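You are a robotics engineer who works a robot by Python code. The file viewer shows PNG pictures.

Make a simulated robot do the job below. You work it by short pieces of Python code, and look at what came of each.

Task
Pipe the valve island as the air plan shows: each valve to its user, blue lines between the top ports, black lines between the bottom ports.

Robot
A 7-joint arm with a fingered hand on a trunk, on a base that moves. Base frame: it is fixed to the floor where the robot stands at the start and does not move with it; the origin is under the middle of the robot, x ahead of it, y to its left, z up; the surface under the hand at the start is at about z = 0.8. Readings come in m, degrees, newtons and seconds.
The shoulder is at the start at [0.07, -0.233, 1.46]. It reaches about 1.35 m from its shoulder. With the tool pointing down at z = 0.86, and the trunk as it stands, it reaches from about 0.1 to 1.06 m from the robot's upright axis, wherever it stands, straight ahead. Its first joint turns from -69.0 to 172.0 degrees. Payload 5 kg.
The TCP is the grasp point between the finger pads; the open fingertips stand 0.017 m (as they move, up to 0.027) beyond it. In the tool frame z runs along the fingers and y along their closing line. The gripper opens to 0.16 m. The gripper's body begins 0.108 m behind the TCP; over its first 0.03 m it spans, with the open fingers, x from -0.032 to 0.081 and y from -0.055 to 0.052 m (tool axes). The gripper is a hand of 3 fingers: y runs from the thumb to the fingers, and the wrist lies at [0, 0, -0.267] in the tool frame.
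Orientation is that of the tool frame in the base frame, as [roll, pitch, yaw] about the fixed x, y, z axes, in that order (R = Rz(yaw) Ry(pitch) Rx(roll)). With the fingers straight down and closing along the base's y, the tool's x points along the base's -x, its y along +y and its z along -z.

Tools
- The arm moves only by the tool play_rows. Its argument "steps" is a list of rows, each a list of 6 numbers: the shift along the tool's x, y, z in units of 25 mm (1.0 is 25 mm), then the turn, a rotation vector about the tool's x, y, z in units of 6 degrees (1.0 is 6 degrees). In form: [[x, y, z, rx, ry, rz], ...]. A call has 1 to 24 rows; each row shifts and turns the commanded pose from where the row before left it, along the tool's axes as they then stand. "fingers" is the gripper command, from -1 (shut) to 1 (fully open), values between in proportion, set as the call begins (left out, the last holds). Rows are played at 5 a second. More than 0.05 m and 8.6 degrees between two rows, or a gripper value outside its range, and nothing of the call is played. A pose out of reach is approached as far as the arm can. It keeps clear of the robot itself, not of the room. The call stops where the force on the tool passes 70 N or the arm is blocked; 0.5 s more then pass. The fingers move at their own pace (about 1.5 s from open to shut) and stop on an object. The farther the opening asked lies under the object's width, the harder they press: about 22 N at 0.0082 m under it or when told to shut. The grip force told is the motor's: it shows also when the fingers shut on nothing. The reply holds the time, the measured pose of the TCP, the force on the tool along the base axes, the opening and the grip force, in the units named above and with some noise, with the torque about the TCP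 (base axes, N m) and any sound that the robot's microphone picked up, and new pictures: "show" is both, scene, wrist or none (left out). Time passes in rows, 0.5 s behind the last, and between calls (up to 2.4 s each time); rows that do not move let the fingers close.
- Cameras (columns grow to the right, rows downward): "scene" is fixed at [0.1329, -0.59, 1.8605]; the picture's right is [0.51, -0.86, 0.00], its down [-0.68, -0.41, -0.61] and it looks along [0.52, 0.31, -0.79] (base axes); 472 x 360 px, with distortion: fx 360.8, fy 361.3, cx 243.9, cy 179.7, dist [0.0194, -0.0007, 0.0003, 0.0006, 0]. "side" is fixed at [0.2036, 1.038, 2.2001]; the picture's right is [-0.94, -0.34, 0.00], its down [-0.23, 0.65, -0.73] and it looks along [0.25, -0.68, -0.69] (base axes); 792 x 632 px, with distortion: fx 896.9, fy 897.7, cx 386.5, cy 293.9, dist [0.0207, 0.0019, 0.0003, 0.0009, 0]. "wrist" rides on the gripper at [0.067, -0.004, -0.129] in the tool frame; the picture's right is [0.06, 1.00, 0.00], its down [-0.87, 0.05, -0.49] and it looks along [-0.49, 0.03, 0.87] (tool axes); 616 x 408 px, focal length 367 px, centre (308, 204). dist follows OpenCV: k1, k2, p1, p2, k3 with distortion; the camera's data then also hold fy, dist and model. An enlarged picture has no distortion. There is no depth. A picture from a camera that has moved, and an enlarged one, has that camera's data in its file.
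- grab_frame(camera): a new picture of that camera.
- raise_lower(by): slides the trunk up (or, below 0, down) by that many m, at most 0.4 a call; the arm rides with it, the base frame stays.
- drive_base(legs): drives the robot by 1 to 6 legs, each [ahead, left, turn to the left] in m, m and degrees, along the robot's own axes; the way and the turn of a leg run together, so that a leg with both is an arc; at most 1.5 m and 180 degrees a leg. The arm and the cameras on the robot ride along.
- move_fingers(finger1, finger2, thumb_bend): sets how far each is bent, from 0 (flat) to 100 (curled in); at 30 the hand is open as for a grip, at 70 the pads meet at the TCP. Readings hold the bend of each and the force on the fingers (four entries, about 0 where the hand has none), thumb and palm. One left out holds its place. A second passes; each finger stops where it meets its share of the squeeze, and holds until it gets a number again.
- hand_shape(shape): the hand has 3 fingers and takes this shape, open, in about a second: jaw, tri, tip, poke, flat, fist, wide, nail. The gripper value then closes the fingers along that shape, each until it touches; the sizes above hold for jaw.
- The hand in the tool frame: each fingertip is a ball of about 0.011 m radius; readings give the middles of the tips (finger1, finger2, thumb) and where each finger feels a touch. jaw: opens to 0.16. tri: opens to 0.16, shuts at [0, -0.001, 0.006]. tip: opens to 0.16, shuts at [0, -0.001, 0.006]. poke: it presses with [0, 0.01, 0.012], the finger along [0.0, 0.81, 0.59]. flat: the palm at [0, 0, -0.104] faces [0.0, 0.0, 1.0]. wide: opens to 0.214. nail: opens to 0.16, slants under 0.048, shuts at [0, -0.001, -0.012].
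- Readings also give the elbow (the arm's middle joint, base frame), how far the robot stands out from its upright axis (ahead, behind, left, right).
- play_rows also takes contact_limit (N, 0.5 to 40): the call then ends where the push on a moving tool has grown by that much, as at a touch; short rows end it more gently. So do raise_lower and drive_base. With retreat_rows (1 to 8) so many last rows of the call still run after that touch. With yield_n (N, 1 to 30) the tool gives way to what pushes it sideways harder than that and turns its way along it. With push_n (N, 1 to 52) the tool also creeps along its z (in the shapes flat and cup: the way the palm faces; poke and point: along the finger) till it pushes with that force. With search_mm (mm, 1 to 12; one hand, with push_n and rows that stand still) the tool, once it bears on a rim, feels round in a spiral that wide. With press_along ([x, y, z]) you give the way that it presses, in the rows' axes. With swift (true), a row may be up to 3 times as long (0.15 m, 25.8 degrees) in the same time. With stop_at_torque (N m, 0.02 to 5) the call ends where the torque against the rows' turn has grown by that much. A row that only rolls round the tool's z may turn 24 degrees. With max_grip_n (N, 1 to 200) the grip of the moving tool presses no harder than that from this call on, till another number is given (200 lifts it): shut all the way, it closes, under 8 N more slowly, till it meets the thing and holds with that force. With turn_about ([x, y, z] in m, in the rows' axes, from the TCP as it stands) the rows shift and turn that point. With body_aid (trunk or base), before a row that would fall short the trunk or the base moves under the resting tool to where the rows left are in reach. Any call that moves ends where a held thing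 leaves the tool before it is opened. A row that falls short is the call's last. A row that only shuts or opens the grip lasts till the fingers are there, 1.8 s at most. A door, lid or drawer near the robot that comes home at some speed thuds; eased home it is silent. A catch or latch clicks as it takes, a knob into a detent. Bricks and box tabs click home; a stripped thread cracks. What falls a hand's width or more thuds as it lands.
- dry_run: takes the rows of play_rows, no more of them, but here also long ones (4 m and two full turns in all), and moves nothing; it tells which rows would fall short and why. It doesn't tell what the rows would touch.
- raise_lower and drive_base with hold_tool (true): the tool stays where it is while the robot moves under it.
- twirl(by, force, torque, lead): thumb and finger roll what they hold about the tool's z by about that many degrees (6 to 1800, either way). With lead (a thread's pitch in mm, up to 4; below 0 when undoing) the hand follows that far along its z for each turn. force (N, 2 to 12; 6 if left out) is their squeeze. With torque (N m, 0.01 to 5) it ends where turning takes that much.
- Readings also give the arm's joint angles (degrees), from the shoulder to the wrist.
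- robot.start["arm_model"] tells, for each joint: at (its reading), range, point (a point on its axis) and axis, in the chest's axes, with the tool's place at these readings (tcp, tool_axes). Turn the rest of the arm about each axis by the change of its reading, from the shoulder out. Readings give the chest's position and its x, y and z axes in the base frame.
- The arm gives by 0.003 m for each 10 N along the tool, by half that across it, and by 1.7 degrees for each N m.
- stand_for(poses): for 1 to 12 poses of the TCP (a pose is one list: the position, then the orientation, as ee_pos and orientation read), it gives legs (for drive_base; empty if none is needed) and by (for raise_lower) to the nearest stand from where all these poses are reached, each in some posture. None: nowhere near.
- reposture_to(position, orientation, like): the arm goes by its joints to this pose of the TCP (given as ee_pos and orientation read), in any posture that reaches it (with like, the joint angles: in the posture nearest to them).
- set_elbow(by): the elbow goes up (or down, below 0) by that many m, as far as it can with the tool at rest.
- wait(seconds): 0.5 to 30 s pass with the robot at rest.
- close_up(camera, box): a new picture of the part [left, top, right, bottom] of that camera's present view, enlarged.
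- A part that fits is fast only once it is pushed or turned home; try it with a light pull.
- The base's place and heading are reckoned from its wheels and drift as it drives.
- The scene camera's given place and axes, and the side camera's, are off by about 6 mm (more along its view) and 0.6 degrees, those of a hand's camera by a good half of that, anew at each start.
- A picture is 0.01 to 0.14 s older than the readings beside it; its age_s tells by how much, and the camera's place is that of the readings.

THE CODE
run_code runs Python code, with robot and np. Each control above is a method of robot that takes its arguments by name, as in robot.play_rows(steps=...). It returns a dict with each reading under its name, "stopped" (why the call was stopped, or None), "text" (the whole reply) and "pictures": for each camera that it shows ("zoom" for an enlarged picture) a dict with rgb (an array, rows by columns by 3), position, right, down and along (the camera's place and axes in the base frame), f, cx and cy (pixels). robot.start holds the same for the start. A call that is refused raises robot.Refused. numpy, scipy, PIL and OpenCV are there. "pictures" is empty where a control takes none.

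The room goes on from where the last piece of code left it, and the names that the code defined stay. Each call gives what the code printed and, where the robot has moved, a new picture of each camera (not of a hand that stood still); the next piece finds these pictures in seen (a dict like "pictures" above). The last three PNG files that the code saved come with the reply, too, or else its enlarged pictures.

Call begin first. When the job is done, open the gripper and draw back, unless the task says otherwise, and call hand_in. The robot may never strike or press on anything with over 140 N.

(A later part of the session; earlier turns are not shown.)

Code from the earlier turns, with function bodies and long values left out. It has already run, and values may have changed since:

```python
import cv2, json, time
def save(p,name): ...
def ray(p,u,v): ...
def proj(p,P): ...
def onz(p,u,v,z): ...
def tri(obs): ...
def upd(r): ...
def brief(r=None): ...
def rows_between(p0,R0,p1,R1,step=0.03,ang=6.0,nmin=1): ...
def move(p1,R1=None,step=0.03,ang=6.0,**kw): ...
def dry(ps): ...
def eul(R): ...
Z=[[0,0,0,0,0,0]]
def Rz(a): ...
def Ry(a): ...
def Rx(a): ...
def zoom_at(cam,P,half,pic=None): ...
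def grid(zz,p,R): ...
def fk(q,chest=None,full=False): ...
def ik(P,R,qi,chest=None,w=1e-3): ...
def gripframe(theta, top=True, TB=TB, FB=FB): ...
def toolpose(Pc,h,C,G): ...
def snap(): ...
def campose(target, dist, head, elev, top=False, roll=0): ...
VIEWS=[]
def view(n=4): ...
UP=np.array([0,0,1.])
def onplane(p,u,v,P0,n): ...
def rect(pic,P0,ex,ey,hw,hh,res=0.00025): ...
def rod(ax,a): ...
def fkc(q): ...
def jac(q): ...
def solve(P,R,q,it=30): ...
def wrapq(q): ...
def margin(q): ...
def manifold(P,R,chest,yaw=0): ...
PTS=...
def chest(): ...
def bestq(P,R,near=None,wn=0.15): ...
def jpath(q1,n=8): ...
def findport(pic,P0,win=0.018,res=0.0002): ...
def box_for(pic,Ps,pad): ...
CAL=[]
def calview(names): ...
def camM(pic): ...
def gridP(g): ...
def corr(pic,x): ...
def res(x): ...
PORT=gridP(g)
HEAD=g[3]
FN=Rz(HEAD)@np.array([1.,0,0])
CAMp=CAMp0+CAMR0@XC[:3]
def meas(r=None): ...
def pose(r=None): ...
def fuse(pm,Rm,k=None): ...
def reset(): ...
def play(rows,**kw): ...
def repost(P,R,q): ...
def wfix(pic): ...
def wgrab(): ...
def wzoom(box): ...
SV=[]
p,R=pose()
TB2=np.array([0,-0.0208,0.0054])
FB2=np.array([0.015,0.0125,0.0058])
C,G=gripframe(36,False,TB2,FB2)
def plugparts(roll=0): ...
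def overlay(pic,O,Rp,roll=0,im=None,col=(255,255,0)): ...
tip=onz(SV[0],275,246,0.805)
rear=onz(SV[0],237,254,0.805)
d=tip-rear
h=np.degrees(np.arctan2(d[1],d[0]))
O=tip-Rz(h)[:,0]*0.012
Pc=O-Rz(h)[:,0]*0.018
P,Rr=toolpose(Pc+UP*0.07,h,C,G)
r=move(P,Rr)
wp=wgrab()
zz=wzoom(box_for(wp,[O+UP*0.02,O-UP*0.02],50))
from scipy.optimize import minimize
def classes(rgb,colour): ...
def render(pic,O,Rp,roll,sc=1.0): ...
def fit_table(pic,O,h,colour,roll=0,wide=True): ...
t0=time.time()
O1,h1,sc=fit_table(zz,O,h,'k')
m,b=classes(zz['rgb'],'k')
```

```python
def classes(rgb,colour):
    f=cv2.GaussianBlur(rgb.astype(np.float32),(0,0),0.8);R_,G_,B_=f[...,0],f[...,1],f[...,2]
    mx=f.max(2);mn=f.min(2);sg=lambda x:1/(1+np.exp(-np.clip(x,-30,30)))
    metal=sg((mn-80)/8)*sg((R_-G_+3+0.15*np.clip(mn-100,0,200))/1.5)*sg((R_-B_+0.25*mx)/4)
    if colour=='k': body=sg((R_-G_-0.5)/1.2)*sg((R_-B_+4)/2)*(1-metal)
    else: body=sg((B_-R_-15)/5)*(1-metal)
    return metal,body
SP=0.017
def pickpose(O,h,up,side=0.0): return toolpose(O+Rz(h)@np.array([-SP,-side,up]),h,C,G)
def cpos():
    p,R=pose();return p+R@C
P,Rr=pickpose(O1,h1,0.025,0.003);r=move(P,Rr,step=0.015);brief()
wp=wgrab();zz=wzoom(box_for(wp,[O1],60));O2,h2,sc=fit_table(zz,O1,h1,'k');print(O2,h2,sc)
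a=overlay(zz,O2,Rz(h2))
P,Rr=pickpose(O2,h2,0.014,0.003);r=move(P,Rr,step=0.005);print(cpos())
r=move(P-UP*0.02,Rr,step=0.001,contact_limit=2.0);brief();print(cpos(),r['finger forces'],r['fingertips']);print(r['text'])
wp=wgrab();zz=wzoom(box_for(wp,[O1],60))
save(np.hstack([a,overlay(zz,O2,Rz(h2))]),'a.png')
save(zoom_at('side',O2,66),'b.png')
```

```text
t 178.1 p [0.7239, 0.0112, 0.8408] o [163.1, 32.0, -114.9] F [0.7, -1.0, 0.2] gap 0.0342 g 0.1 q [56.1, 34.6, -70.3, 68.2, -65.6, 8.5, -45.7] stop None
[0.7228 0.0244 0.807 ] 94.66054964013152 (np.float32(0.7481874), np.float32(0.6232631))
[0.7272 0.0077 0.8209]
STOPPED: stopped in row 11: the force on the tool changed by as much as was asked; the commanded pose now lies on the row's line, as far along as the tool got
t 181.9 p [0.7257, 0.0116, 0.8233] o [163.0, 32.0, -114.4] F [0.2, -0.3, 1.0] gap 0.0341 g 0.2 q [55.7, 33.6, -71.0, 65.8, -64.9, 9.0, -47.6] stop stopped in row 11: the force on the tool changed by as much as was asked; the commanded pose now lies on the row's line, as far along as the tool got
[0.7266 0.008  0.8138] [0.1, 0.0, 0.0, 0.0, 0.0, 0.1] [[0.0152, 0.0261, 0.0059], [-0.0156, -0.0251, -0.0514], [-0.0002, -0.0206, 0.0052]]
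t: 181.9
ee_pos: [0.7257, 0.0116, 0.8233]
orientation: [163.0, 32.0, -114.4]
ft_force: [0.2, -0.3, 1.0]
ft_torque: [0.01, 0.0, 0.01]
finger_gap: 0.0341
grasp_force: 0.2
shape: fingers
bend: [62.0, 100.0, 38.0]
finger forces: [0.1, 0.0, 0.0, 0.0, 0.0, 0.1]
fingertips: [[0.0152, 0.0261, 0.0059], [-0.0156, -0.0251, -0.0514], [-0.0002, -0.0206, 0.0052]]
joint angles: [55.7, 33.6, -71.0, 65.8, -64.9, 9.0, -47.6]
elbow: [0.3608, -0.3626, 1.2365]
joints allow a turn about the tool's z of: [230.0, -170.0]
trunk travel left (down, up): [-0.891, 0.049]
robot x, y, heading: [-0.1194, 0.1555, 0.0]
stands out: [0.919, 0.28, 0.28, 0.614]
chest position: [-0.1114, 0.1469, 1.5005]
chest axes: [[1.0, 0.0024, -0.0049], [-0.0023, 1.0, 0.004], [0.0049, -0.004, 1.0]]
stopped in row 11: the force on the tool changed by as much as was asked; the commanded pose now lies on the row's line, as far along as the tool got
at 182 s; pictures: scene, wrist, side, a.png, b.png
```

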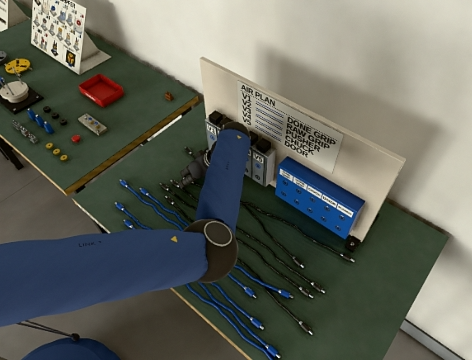

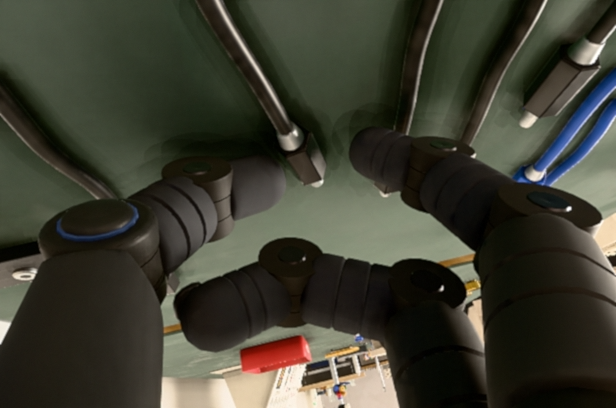

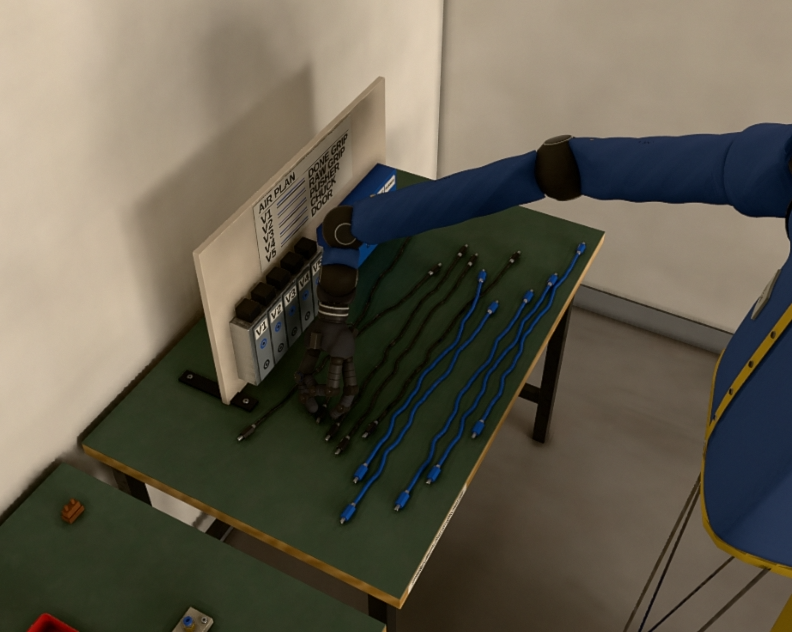

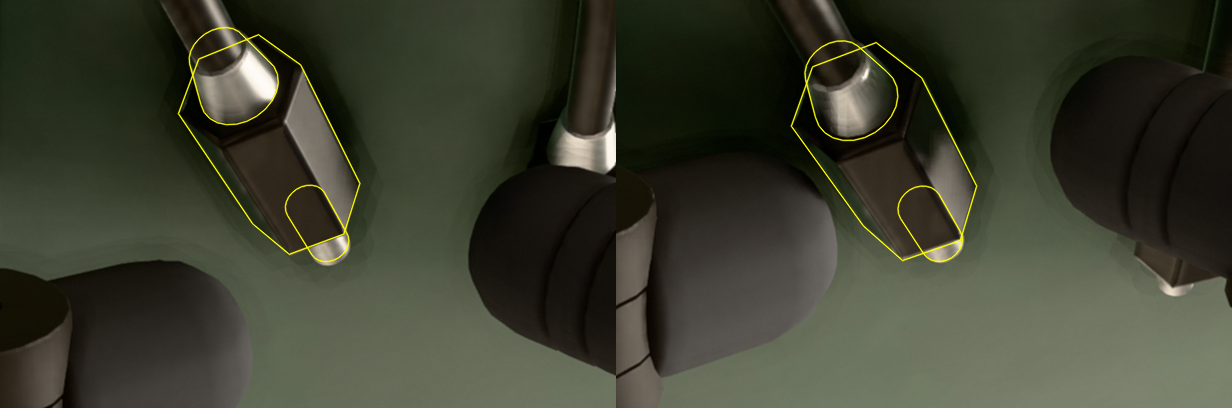

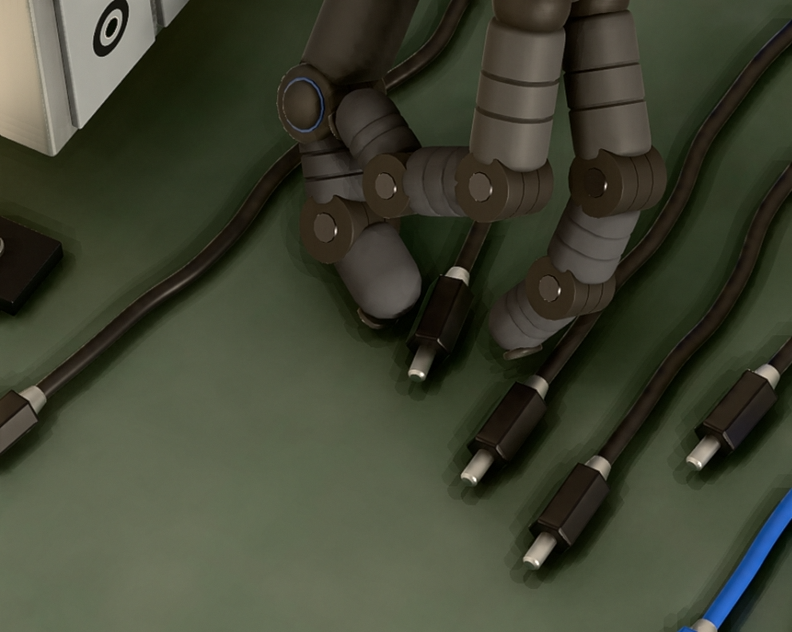

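```python
def shift(v,step=0.001,**kw):
    p,R=pose();return move(p+np.array(v),R,step=step,**kw)
r=shift(Rz(h2)@np.array([0,0.002,0]),max_grip_n=14)
for i in range(2):
    r=upd(robot.move_fingers(finger1=76));print(r['fingertips'],r['bend'],r['finger forces'],r['grasp_force'],r['finger_gap'],r['ft_force'])
print(r['text'])
BOXH=[256,120,368,194]
zz=wzoom(BOXH);save(zz,'a.png');save(zoom_at('side',O2,66),'b.png')
```

```text
[[0.0156, 0.0037, 0.0007], [-0.0156, -0.0251, -0.0514], [-0.0007, -0.0209, 0.0044]] [74.0, 100.0, 38.0] [2.9, 0.1, 0.1, 0.0, 3.2, 0.0] 2.8 0.0145 [-0.3, 0.6, 3.4]
[[0.0154, 0.0023, -0.002], [-0.0156, -0.0251, -0.0514], [0.0003, -0.0235, 0.0049]] [75.0, 100.0, 38.0] [5.4, 0.0, 0.1, 0.0, 4.8, 0.0] 5.5 0.0144 [-2.2, 0.1, 3.2]
t: 184.9
ee_pos: [0.7229, 0.011, 0.8235]
orientation: [163.0, 32.0, -114.3]
ft_force: [-2.2, 0.1, 3.2]
mean force: [-1.16, 0.06, 3.74]
ft_torque: [0.01, -0.03, -0.04]
finger_gap: 0.0144
grasp_force: 5.5
shape: fingers
bend: [75.0, 100.0, 38.0]
finger forces: [5.4, 0.0, 0.1, 0.0, 4.8, 0.0]
fingertips: [[0.0154, 0.0023, -0.002], [-0.0156, -0.0251, -0.0514], [0.0003, -0.0235, 0.0049]]
touch: [[0.0081, -0.0039, 0.0092], -, [0.007, -0.0169, 0.0123]]
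joint angles: [55.6, 33.7, -70.9, 66.1, -64.9, 9.0, -47.4]
elbow: [0.3632, -0.3608, 1.2372]
trunk travel left (down, up): [-0.891, 0.049]
robot x, y, heading: [-0.1195, 0.1555, 0.0]
stands out: [0.918, 0.28, 0.28, 0.615]
chest position: [-0.1116, 0.1474, 1.5011]
chest axes: [[1.0, 0.0024, -0.0045], [-0.0024, 1.0, 0.0039], [0.0045, -0.0039, 1.0]]
at 185 s; pictures: scene, wrist, side, a.png, b.png
```

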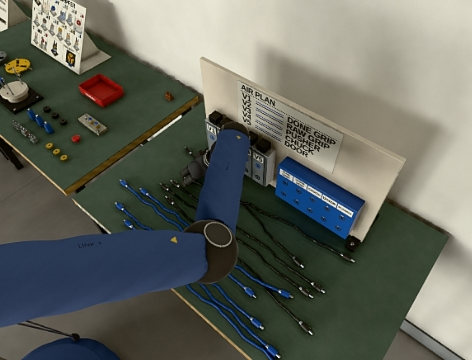

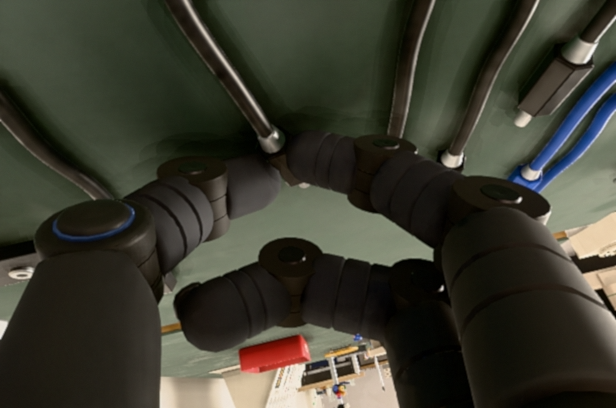

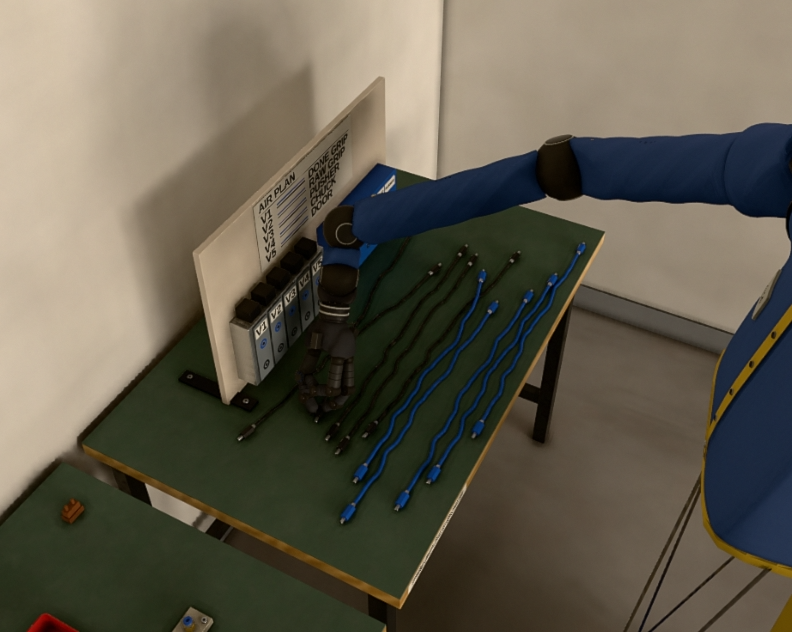

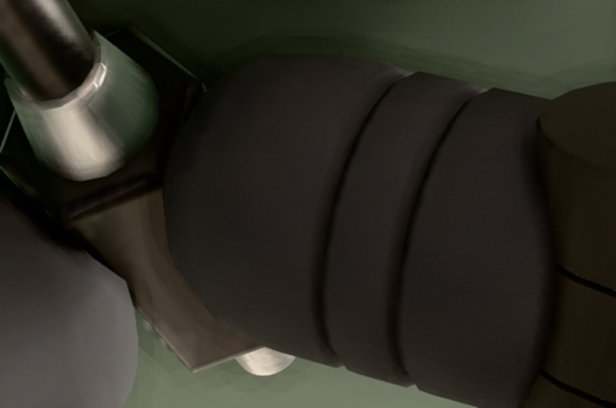

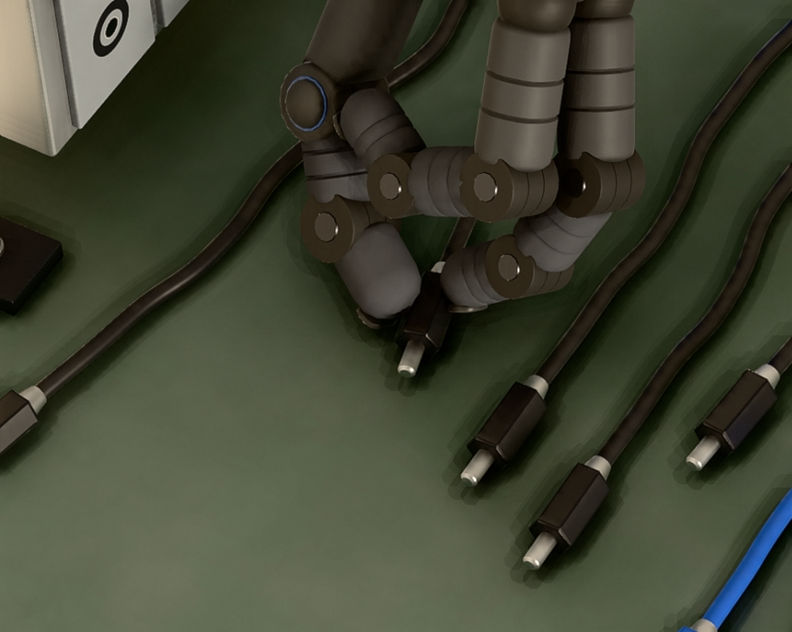

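```python
r=upd(robot.move_fingers(finger1=62));print(r['fingertips'],r['finger forces'])
r=shift(Rz(h2)@np.array([0,-0.004,0.002]));print(cpos())
for i in range(14):
    r=shift([0,0,-0.0008]);print(cpos(),r['finger forces'],r['ft_force'],r.get('touch'),r['fingertips'][2])
    if max(r['finger forces'])>1.5 or r['ft_force'][2]>3.5: break
wp=wgrab();zz=wzoom(box_for(wp,[O1],60));save(zz,'a.png');save(zoom_at('side',O2,66),'b.png')
```

```text
[[0.0151, 0.023, 0.0041], [-0.0156, -0.0251, -0.0514], [0.0005, -0.0227, 0.0053]] [0.0, 0.0, 0.1, 0.0, 2.4, 0.0]
[0.7285 0.008  0.8156]
[0.7287 0.0081 0.8147] [0.0, 0.0, 0.0, 0.0, 0.6, 0.0] [0.0, 0.4, 0.0] [None, None, [0.0072, -0.02, 0.0191]] [0.0005, -0.0227, 0.0053]
[0.7289 0.0082 0.814 ] [0.1, 0.0, 0.0, 0.1, 0.4, 0.1] [-0.7, -0.5, 0.2] [None, None, [0.0067, -0.0198, 0.0192]] [0.0005, -0.0227, 0.0053]
[0.7291 0.0082 0.8135] [0.0, 0.0, 0.1, 0.1, 1.4, 0.0] [-0.9, 0.9, 1.4] [None, None, [0.0068, -0.0207, 0.019]] [0.0005, -0.0227, 0.0053]
[0.7291 0.0082 0.813 ] [0.0, 0.0, 0.0, 0.0, 3.7, 0.0] [0.5, -0.8, 3.2] [None, None, [0.0072, -0.0186, 0.019]] [0.0005, -0.0227, 0.0053]
at 189 s; pictures: scene, wrist, side, a.png, b.png
```

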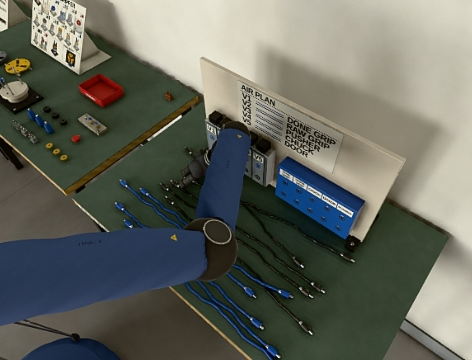

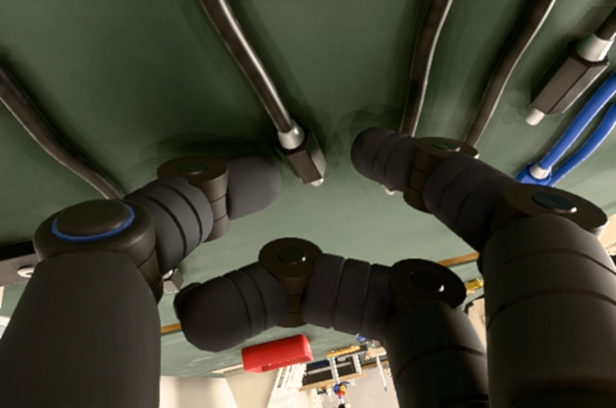

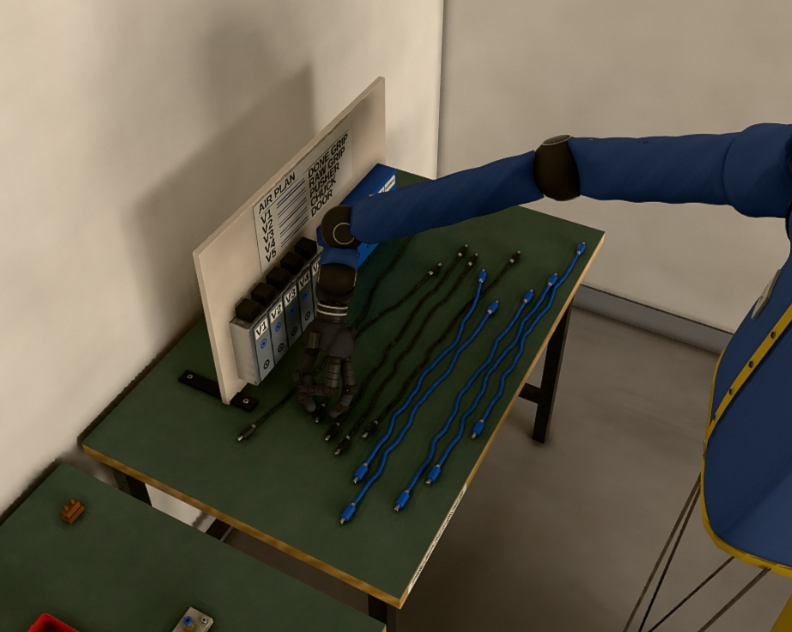

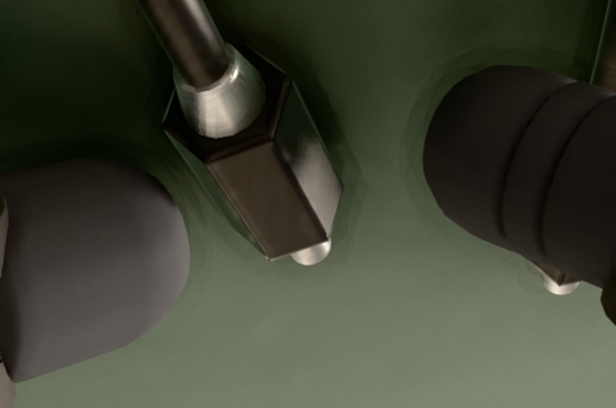

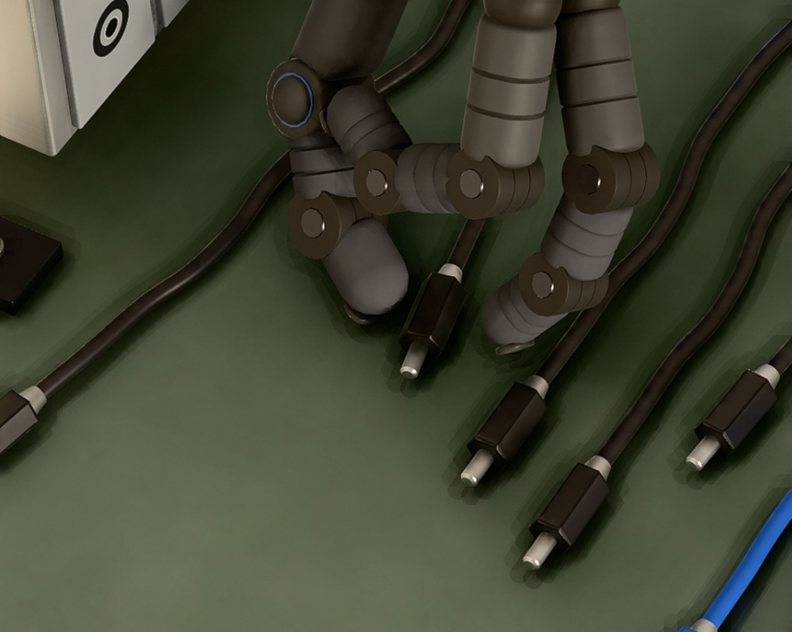

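```python
r=shift([0,0,0.05],step=0.02)
for i in range(2): r=upd(robot.move_fingers(finger2=58,finger1=58)); print(r['fingertips'],r['bend'])
r=upd(robot.move_fingers(thumb_bend=70)); print(r['fingertips'],r['bend'])
r=upd(robot.wait(seconds=0.5)); print(r['fingertips'],r['bend'])
for i in range(7):
    r=upd(robot.move_fingers(finger2=100)); print(r['fingertips'],r['bend'],r['finger forces'])
    if r['bend'][1]>=99: break
save(zoom_at('side',cpos()+UP*0.02,66),'b.png')
```

```text
[[0.0152, 0.0363, 0.0071], [-0.0151, -0.0132, -0.0314], [0.0003, -0.0233, 0.0052]] [57.0, 88.0, 38.0]
[[0.0152, 0.0363, 0.0071], [-0.0155, 0.0095, -0.0103], [0.0003, -0.0233, 0.0052]] [57.0, 74.0, 65.0]
[[0.0152, 0.0363, 0.0071], [-0.0145, 0.0274, 0.0001], [-0.0002, -0.0117, 0.0049]] [57.0, 64.0, 70.0]
[[0.0152, 0.0363, 0.0071], [-0.0155, 0.0313, 0.0027], [-0.0002, -0.0117, 0.0049]] [57.0, 60.0, 70.0]
[[0.0152, 0.0363, 0.0071], [-0.0152, 0.0008, -0.0075], [-0.0002, -0.0117, 0.0049]] [57.0, 76.0, 70.0] [0.1, 0.0, 0.0, 0.0, 0.0, 0.0]
[[0.0152, 0.0363, 0.0071], [-0.0144, -0.0086, -0.0149], [-0.0001, -0.0149, 0.0059]] [57.0, 81.0, 69.0] [0.1, 0.0, 0.1, 0.0, 0.0, 0.0]
[[0.0152, 0.0363, 0.0071], [-0.015, -0.0088, -0.0142], [-0.0001, -0.0149, 0.0059]] [57.0, 81.0, 69.0] [0.0, 0.0, 0.0, 0.1, 0.0, 0.0]
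[[0.0152, 0.0363, 0.0071], [-0.0148, -0.0087, -0.015], [-0.0001, -0.0149, 0.0059]] [57.0, 81.0, 69.0] [0.0, 0.0, 0.1, 0.0, 0.1, 0.1]
[[0.0152, 0.0363, 0.0071], [-0.0149, -0.0097, -0.0151], [0.0004, -0.0168, 0.0058]] [57.0, 82.0, 69.0] [0.1, 0.0, 0.0, 0.0, 0.0, 0.0]
[[0.0152, 0.0363, 0.0071], [-0.0145, -0.0105, -0.0167], [0.0004, -0.0168, 0.0058]] [57.0, 82.0, 69.0] [0.0, 0.1, 0.0, 0.0, 0.1, 0.0]
[[0.0152, 0.0363, 0.0071], [-0.0154, -0.0108, -0.0165], [0.0004, -0.0168, 0.0058]] [57.0, 82.0, 69.0] [0.1, 0.0, 0.1, 0.0, 0.0, 0.1]
at 202 s; pictures: scene, wrist, side, b.png
```

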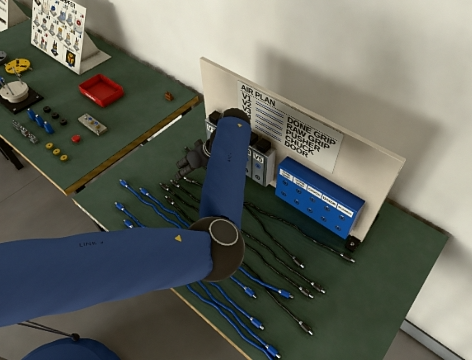

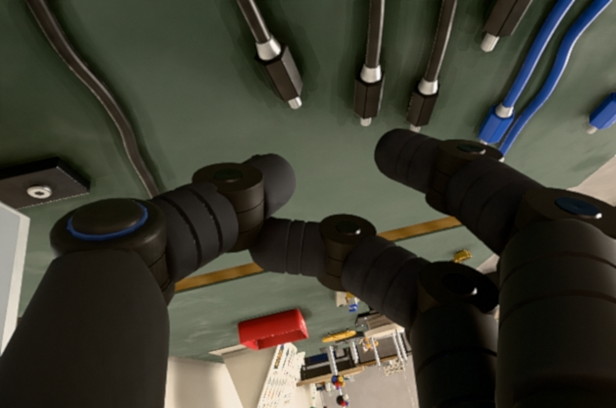

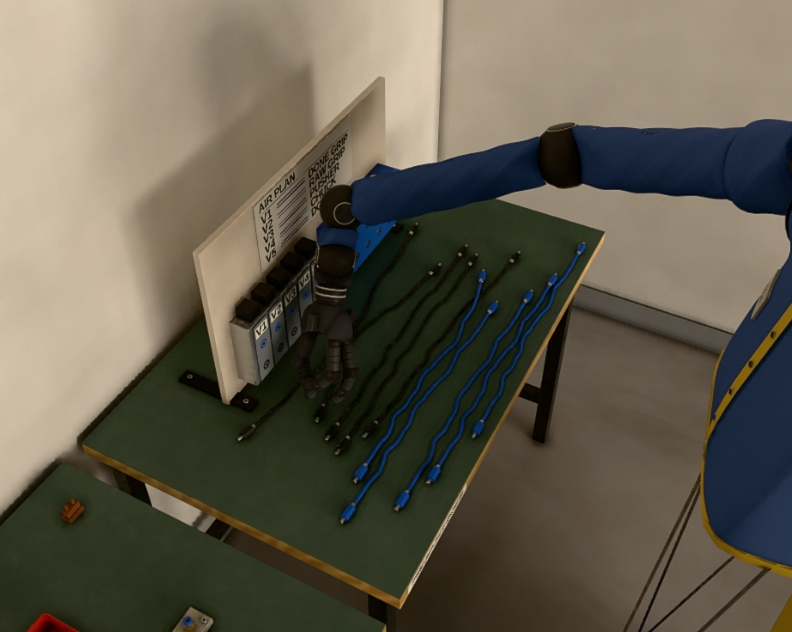

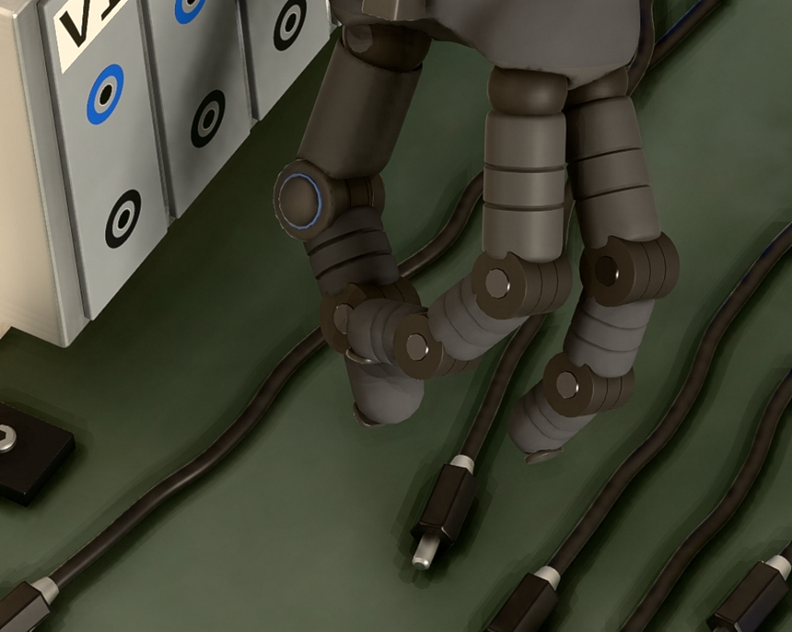

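```python
r=upd(robot.move_fingers(finger2=70,thumb_bend=40)); print(r['fingertips'],r['bend'])
r=upd(robot.wait(seconds=1))
for i in range(3):
    r=upd(robot.move_fingers(finger2=100,thumb_bend=42)); print(r['fingertips'],r['bend'],r['finger forces'])
TP={};FP={}
for a,b in [(64,44),(67,47),(70,50),(72,52),(74,54),(76,52),(78,50),(70,56),(66,58),(64,60),(62,62),(60,64),(58,66)]:
    r=upd(robot.move_fingers(finger1=a,thumb_bend=b)); r=upd(robot.wait(seconds=0.5)); print(a,b,r['fingertips'][0],r['fingertips'][2],r['bend']);FP[a]=r['fingertips'][0];TP[b]=r['fingertips'][2]
    if a==76: save(zoom_at('side',cpos()+UP*0.02,66),'b.png');save(wgrab(),'a.png')
# block heights
pic=CAL[0]['pic'];wp=SV[0]
c=CAL[6]['pic'];print(c['rgb'].shape)
```

```text
[[0.0152, 0.0363, 0.0071], [-0.015, -0.0005, -0.0051], [-0.0001, -0.0553, 0.01]] [57.0, 76.0, 56.0]
[[0.0152, 0.0363, 0.0071], [-0.015, -0.0217, -0.0186], [0.0004, -0.0693, 0.0042]] [57.0, 86.0, 44.0] [0.0, 0.1, 0.0, 0.0, 0.0, 0.0]
[[0.0152, 0.0363, 0.0071], [-0.0147, -0.026, -0.033], [0.0001, -0.0632, 0.0042]] [57.0, 92.0, 37.0] [0.0, 0.0, 0.0, 0.0, 0.0, 0.0]
[[0.0152, 0.0363, 0.0071], [-0.015, -0.0262, -0.0471], [-0.0007, -0.0623, 0.0013]] [57.0, 98.0, 37.0] [0.1, 0.1, 0.0, 0.0, 0.0, 0.0]
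64 44 [0.0153, 0.0233, 0.0061] [-0.0002, -0.0513, -0.001] [64.0, 100.0, 42.0]
67 47 [0.015, 0.0171, 0.0067] [0.0006, -0.0445, -0.002] [67.0, 100.0, 45.0]
70 50 [0.0147, 0.0102, 0.007] [0.0004, -0.0393, -0.0029] [70.0, 100.0, 47.0]
72 52 [0.0143, 0.0058, 0.0021] [0.0003, -0.0348, -0.0035] [72.0, 100.0, 53.0]
74 54 [0.0151, 0.0017, 0.0007] [-0.0005, -0.031, -0.0035] [74.0, 100.0, 54.0]
76 52 [0.0157, -0.0023, -0.003] [0.0002, -0.0361, -0.003] [76.0, 100.0, 53.0]
78 50 [0.0144, -0.0066, -0.0069] [0.0005, -0.0392, -0.0033] [78.0, 100.0, 46.0]
70 56 [0.0152, 0.0093, 0.0054] [0.0001, -0.0289, -0.0031] [70.0, 100.0, 57.0]
66 58 [0.0146, 0.0184, 0.0065] [-0.0002, -0.0265, -0.0047] [66.0, 100.0, 58.0]
64 60 [0.015, 0.0231, 0.0063] [0.0004, -0.0208, -0.0035] [64.0, 100.0, 61.0]
62 62 [0.0144, 0.0263, 0.0063] [0.0006, -0.0168, -0.0055] [62.0, 100.0, 63.0]
60 64 [0.0149, 0.0299, 0.0062] [0.0, -0.0133, -0.0052] [60.0, 100.0, 65.0]
58 66 [0.0146, 0.0362, 0.0068] [0.0001, -0.0099, -0.0047] [57.0, 100.0, 67.0]
(408, 616, 3)
at 227 s; pictures: scene, wrist, side, b.png, a.png
```

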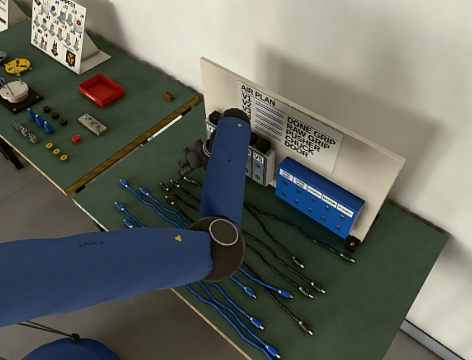

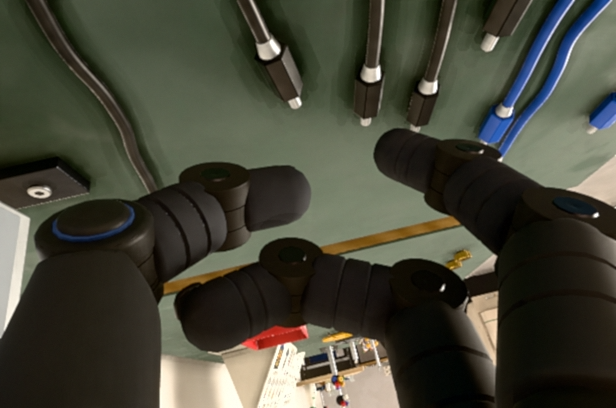

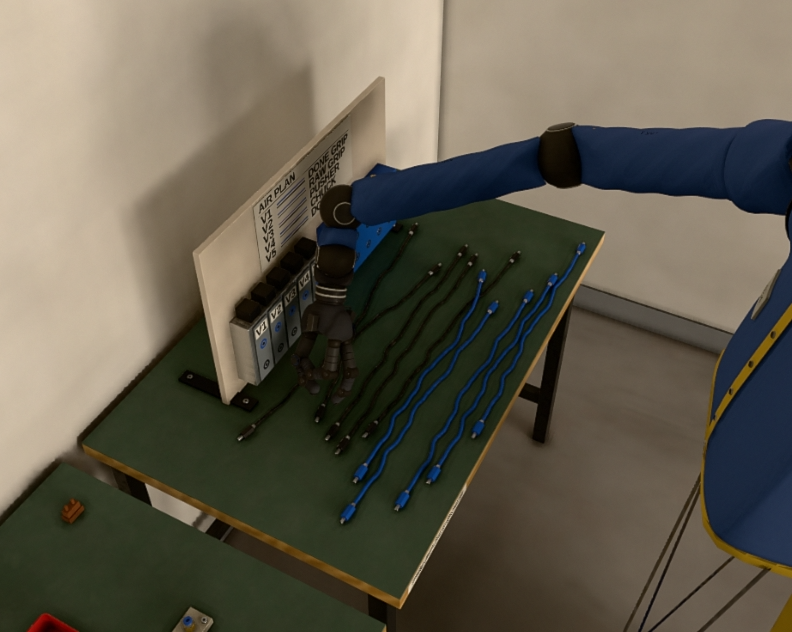

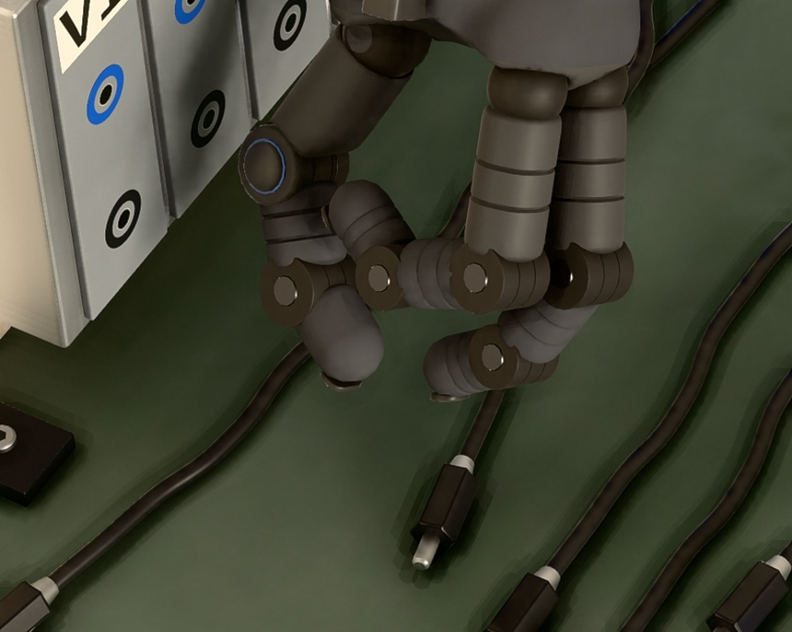

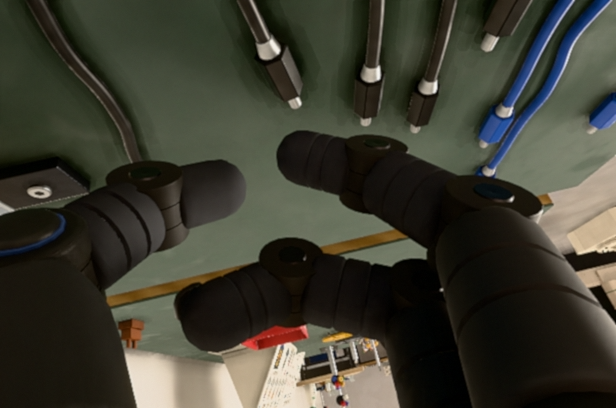

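```python
TB3=np.array([0,-0.0335,-0.0033]);FB3=np.array([0.015,-0.0015,-0.002])
C3,G3=gripframe(33,True,TB3,FB3);print(C3,G3)
PTS3=dict(cam=CAMp,camh=[.085,0,-.11],wrist=[0,0,-.267],f2k=[-.015,.036,-.049],f2k2=[-.015,-.004,-.035],f2t=[-.015,-.025,-.052],tk=[0,-.068,-.052],tk2=[0,-.053,-.02],f1k=[.015,.048,-.046],f1k2=[.015,.024,-.009])
print({k:tuple((G3.T@(np.array(pt)-C3)*1000).round(0).astype(int).tolist()) for k,pt in PTS3.items()})
c,yw=chest()
for nm,Pc,h in [('K2L',[.727,.008,.814],94),('V1',PORT['V1b']-FN*0.02,HEAD),('V5',PORT['V5b']-FN*0.02,HEAD),('U5',PORT['U5b']-FN*0.02,HEAD),('K3R',[.6,-.56,.814],-98)]:
    print(nm)
    m=manifold(*toolpose(Pc,h,C3,G3),c,yw)
    for q,e,mg in m[::max(1,len(m)//8)]: print('    ',q.round(0),e.round(2),round(mg))
v0=VIEWS[0]['pic'];v1=VIEWS[1]['pic']
for uv in [(320,333),(320,161)]: print('U',onplane(v0,*uv,PORT['U3b'],FN))
for uv in [(365,336),(365,166)]: print('V',onplane(v1,*uv,PORT['U3b'],FN))
o=onz(v0,320,349,0.9905);print('panel',(o-PORT['U3b'])@FN)
print('sol',onplane(v1,365,369,PORT['U3b']+FN*0.006,FN))
```

```text
[ 0.0075 -0.0175 -0.0027] [[ 0.7509 -0.4241  0.5062]
 [-0.3741 -0.9048 -0.2032]
 [ 0.5443 -0.0368 -0.8381]]
{'cam': (-30, -34, 134), 'camh': (-7, -45, 126), 'wrist': (-156, -3, 214), 'f2k': (-62, -37, 17), 'f2k2': (-40, -1, 13), 'f2t': (-41, 18, 31), 'tk': (-14, 51, 48), 'tk2': (-2, 36, 18), 'f1k': (-42, -61, 27), 'f1k2': (-13, -40, 1)}
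K2L
     [  74.  -16.  115.   57.   82.  -21. -117.] [0.48 0.05 1.34] 2
     [  80.  -12.  131.   60.   75.   -8. -123.] [0.5  0.01 1.38] 9
     [  85.   -7.  146.   63.   65.    3. -130.] [ 0.51 -0.03  1.42] 1
     [  79.   32. -124.   71.  -24.   27.  161.] [ 0.44 -0.35  1.39] 11
     [  72.   34. -109.   69.  -37.   23.  152.] [ 0.41 -0.36  1.35] 20
     [ 65.  35. -93.  67. -49.  17. 143.] [ 0.39 -0.37  1.3 ] 29
     [ 57.  34. -76.  65. -59.   9. 134.] [ 0.37 -0.36  1.25] 25
     [ 53.  33. -68.  63. -64.   5. 131.] [ 0.36 -0.35  1.22] 20
     [ 47.  29. -51.  61. -73.  -6. 124.] [ 0.34 -0.33  1.18] 11
     [ 42.  24. -35.  58. -80. -18. 118.] [ 0.33 -0.29  1.14] 4
V1
     [  94.   16. -145.   86.  -33.  -25.  -75.] [ 0.5  -0.21  1.52] 2
     [  83.   27. -121.   85.  -43.  -34.  -92.] [ 0.47 -0.3   1.42] 26
     [  68.   32.  -95.   84.  -50.  -44. -107.] [ 0.42 -0.34  1.32] 34
     [  53.   32.  -70.   83.  -53.  -55. -124.] [ 0.36 -0.34  1.21] 31
     [  43.   29.  -54.   83.  -51.  -62. -137.] [ 0.32 -0.32  1.15] 33
     [  32.   23.  -36.   85.  -41.  -70. -161.] [ 0.26 -0.27  1.07] 11
     [ 24.  14. -24.  87. -15. -75. 163.] [ 0.21 -0.2   1.02] 9
     [ 21.   9. -20.  87.   8. -76. 136.] [ 0.19 -0.15  1.  ] 32
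     [ 20.   1. -15.  86.  30. -73. 109.] [ 0.19 -0.08  0.99] 24
     [ 21.  -9.  -5.  84.  46. -67.  82.] [0.19 0.01 1.  ] 14
     [ 24. -23.  12.  83.  53. -56.  58.] [0.21 0.13 1.04] 0
V5
     [ 29. -19.  33.  88.  46. -63.  43.] [0.24 0.09 1.05] 4
     [ 95. -14. 146.  90.  20. -25. -39.] [0.51 0.04 1.52] 1
     [  78.   47. -114.   89.  -35.  -33. -112.] [ 0.36 -0.46  1.41] 33
     [  55.   49.  -78.   88.  -43.  -41. -129.] [ 0.29 -0.48  1.29] 41
     [  39.   45.  -51.   88.  -47.  -49. -143.] [ 0.24 -0.46  1.2 ] 29
     [  23.   32.  -19.   88.  -46.  -62. -169.] [ 0.18 -0.36  1.07] 3
     [ 16.  10.   4.  90. -17. -73. 138.] [ 0.14 -0.18  0.98] 33
     [ 17.   0.  11.  90.  11. -73. 101.] [ 0.15 -0.09  0.98] 23
     [ 22. -11.  21.  89.  37. -69.  64.] [0.2  0.02 1.  ] 12
     [ 90. -20. 135.  90.  26. -27. -31.] [0.49 0.1  1.48] 3
U5
     [ 37.  -2.  56.  77.  28. -72.  40.] [ 0.31 -0.1   1.07] 21
     [ 64.  -4.  93.  74.  51. -49. -18.] [ 0.46 -0.08  1.26] 19
     [ 93.  15. 144.  77.  34. -19. -63.] [ 0.5  -0.24  1.5 ] 3
     [  57.   66.  -85.   77.  -30.  -17. -144.] [ 0.18 -0.58  1.37] 28
     [  25.   57.  -29.   75.  -44.  -29. -166.] [ 0.12 -0.54  1.23] 6
     [ 20.  18.  34.  75. -43. -66. 132.] [ 0.17 -0.27  1.02] 40
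     [ 30.   2.  49.  79.   4. -74.  69.] [ 0.26 -0.13  1.03] 25
     [ 50.  -4.  71.  75.  47. -62.   6.] [ 0.4  -0.07  1.15] 19
     [ 81.   3. 121.  75.  45. -32. -42.] [ 0.51 -0.14  1.4 ] 26
K3R
     [ 53. -12.  79.  74.  59.  -9.  77.] [0.41 0.   1.18] 11
     [ 41.  -7.  56.  71.  72. -25.  88.] [ 0.34 -0.04  1.1 ] 12
     [ 32.   2.  32.  68.  83. -44.  98.] [ 0.28 -0.11  1.04] 1
     [ 62.  52. -92.  69. -79. -36. -34.] [ 0.29 -0.5   1.33] 5
     [  76.   49. -120.   71.  -70.  -22.  -26.] [ 0.34 -0.48  1.39] 14
     [  87.   41. -146.   74.  -59.   -9.  -17.] [ 0.39 -0.43  1.45] 1
     [ 81.  -5. 130.  79.  19.  12.  45.] [ 0.51 -0.05  1.39] 17
     [ 69. -11. 108.  77.  38.   5.  60.] [ 0.48 -0.    1.3 ] 12
     [ 56. -12.  85.  75.  55.  -6.  74.] [0.42 0.01 1.2 ] 11
U [ 0.7908 -0.4412  1.0016]
U [ 0.7912 -0.4384  0.8423]
V [ 0.8216 -0.2279  1.0022]
V [ 0.8236 -0.2144  0.8478]
panel 0.0900807152503192
sol [ 0.8274 -0.2298  1.0221]
at 227 s; pictures: none, as the robot has not moved
```

```python
for i in range(3):
    r=upd(robot.move_fingers(finger2=79,thumb_bend=56,finger1=66)); print(r['fingertips'],r['bend'])
r=upd(robot.wait(seconds=1))
for a,b in [(70,64),(70,66),(70,67),(66,62)]:
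    r=upd(robot.move_fingers(finger1=a,thumb_bend=b)); r=upd(robot.wait(seconds=0.5)); print(a,b,r['fingertips'],r['bend'])
TB4=np.array([0,-0.0195,0.0052]);FB4=np.array([0.015,0.0115,0.0058])
C,G=gripframe(50,False,TB4,FB4);print(C,G)
print({k:tuple((G.T@(np.array(pt)-C)*1000).round(0).astype(int).tolist()) for k,pt in PTS.items()})
c,yw=chest()
for nm,Pc,h in [('K2L',[.727,.008,.814],94),('V1',PORT['V1b']-FN*0.02,HEAD),('U5',PORT['U5b']-FN*0.02,HEAD),('K3R',[.6,-.56,.814],-98),('B5R',[.34,-.65,.814],-98),('B2L',[.59,.2,.814],82)]:
    print(nm)
    m=manifold(*toolpose(Pc,h,C,G),c,yw)
    for q,e,mg in m[::max(1,len(m)//5)]: print('    ',q.round(0),e.round(2),round(mg))
P,Rr=pickpose(O2,h2,0.05,0.0);r=move(P,Rr);brief()
save(zoom_at('side',cpos(),66),'b.png')
```

```text
[[0.0151, 0.0185, 0.0074], [-0.0155, -0.0173, -0.0327], [0.0002, -0.0283, -0.0047]] [66.0, 90.0, 57.0]
[[0.0151, 0.0185, 0.0074], [-0.0141, -0.0133, -0.0187], [0.0002, -0.0283, -0.0047]] [66.0, 84.0, 57.0]
[[0.0151, 0.0185, 0.0074], [-0.0144, -0.0081, -0.0083], [0.0004, -0.0332, 0.0007]] [66.0, 79.0, 56.0]
70 64 [[0.0153, 0.0094, 0.0062], [-0.0144, -0.0081, -0.0083], [-0.0003, -0.0234, 0.0056]] [70.0, 79.0, 64.0]
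70 66 [[0.0153, 0.0094, 0.0062], [-0.0147, -0.0072, -0.008], [0.0, -0.0211, 0.005]] [70.0, 79.0, 66.0]
70 67 [[0.0153, 0.0094, 0.0062], [-0.0147, -0.0072, -0.008], [-0.0006, -0.0194, 0.0045]] [70.0, 79.0, 67.0]
66 62 [[0.0152, 0.0176, 0.0062], [-0.0147, -0.0072, -0.008], [0.0002, -0.0278, 0.0052]] [66.0, 79.0, 62.0]
[ 0.0075 -0.004   0.0055] [[-0.5844  0.4355 -0.6847]
 [ 0.268   0.9     0.3437]
 [ 0.7659  0.0174 -0.6427]]
{'cam': (-138, 24, 46), 'camh': (-133, 35, 23), 'wrist': (-203, -4, 182), 'f2k': (-11, 26, 59), 'f2k2': (-16, -10, 40), 'tk': (-44, -45, 20), 'tk2': (-18, -34, 5), 'f1k': (-28, 53, 47), 'f1k2': (-5, 41, 19)}
K2L
     [ 78.  -0. 145.  48.  84.   0.  55.] [ 0.5  -0.1   1.35] 0
     [  77.   33. -130.   66.   -4.   44.   -9.] [ 0.43 -0.36  1.38] 17
     [  70.   36. -110.   65.  -27.   42.  -27.] [ 0.4  -0.37  1.33] 37
     [ 61.  35. -89.  61. -48.  35. -42.] [ 0.38 -0.37  1.27] 36
     [ 52.  32. -66.  56. -66.  24. -56.] [ 0.36 -0.35  1.21] 18
     [ 45.  27. -42.  50. -80.   7. -66.] [ 0.34 -0.31  1.16] 4
V1
     [  90.   20. -141.   90.  -24.  -48.   97.] [ 0.49 -0.25  1.48] 6
     [  68.   35. -104.   90.  -20.  -56.   59.] [ 0.4  -0.37  1.32] 43
     [ 43.  35. -69.  91.  -8. -60.  20.] [ 0.29 -0.37  1.16] 53
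     [ 23.  22. -39.  91.  10. -60. -23.] [ 0.19 -0.27  1.03] 45
     [ 15.   4. -17.  90.  21. -56. -59.] [ 0.14 -0.11  0.97] 27
     [  90.   21. -140.   90.  -24.  -48.   96.] [ 0.49 -0.25  1.47] 7
U5
     [ 68.  -5. 106.  81.  33. -61. 164.] [ 0.48 -0.07  1.29] 8
     [  70.   68. -114.   82.    1.  -18.   40.] [ 0.18 -0.59  1.41] 33
     [ 12.  56. -21.  81. -22. -23.   4.] [ 0.06 -0.54  1.2 ] 62
     [ 18.  11.  42.  80. -40. -51. -58.] [ 0.16 -0.22  1.  ] 34
     [  50.   -9.   85.   82.    4.  -68. -148.] [ 0.39 -0.03  1.15] 14
K3R
     [ 25.   7.  13.  66.  84. -42. -66.] [ 0.23 -0.16  1.02] 0
     [ 37. -10.  51.  72.  63. -11. -83.] [ 0.31 -0.01  1.07] 13
     [  56.  -17.   90.   76.   37.    8. -104.] [0.41 0.05 1.2 ] 6
     [  76.  -11.  127.   79.    4.   16. -130.] [0.49 0.   1.34] 12
     [  74.   42. -121.   67.  -80.  -35.  163.] [ 0.37 -0.43  1.36] 4
B5R
     [  1.   8.  26.  94.  78. -49. -73.] [ 0.   -0.17  0.95] 6
     [ 22. -12.  62.  98.  52. -28. -92.] [0.18 0.01 1.  ] 11
     [  50.  -16.  100.  100.   25.  -16. -112.] [0.38 0.04 1.15] 7
     [  75.   -3.  136.  100.   -5.  -13. -135.] [ 0.49 -0.08  1.33] 11
     [ -0.  11.  22.  94.  81. -52. -71.] [-0.01 -0.2   0.96] 3
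     [ 19. -11.  57.  97.  55. -30. -90.] [ 0.16 -0.01  0.98] 12
B2L
     [  84.   24. -145.   93.   16.    7.   10.] [ 0.47 -0.28  1.42] 2
     [  73.   33. -122.   93.   -4.    8.   -2.] [ 0.42 -0.36  1.34] 25
     [ 58.  38. -98.  93. -22.   5. -14.] [ 0.35 -0.39  1.25] 49
     [ 43.  37. -73.  92. -39.   0. -24.] [ 0.29 -0.38  1.17] 45
     [ 29.  30. -48.  90. -55.  -8. -35.] [ 0.22 -0.34  1.08] 29
     [ 22.  23. -33.  88. -66. -16. -41.] [ 0.19 -0.28  1.03] 18
     [ 16.   9. -10.  85. -83. -30. -49.] [ 0.15 -0.16  0.98] 1
t 238.4 p [0.7231, 0.0076, 0.8663] o [151.9, 43.4, -121.9] F [0.5, -0.5, 0.7] gap 0.0336 g 0.0 q [53.7, 35.3, -66.2, 63.1, -65.9, 22.9, -51.3] stop None
at 238 s; pictures: scene, wrist, side, b.png
```

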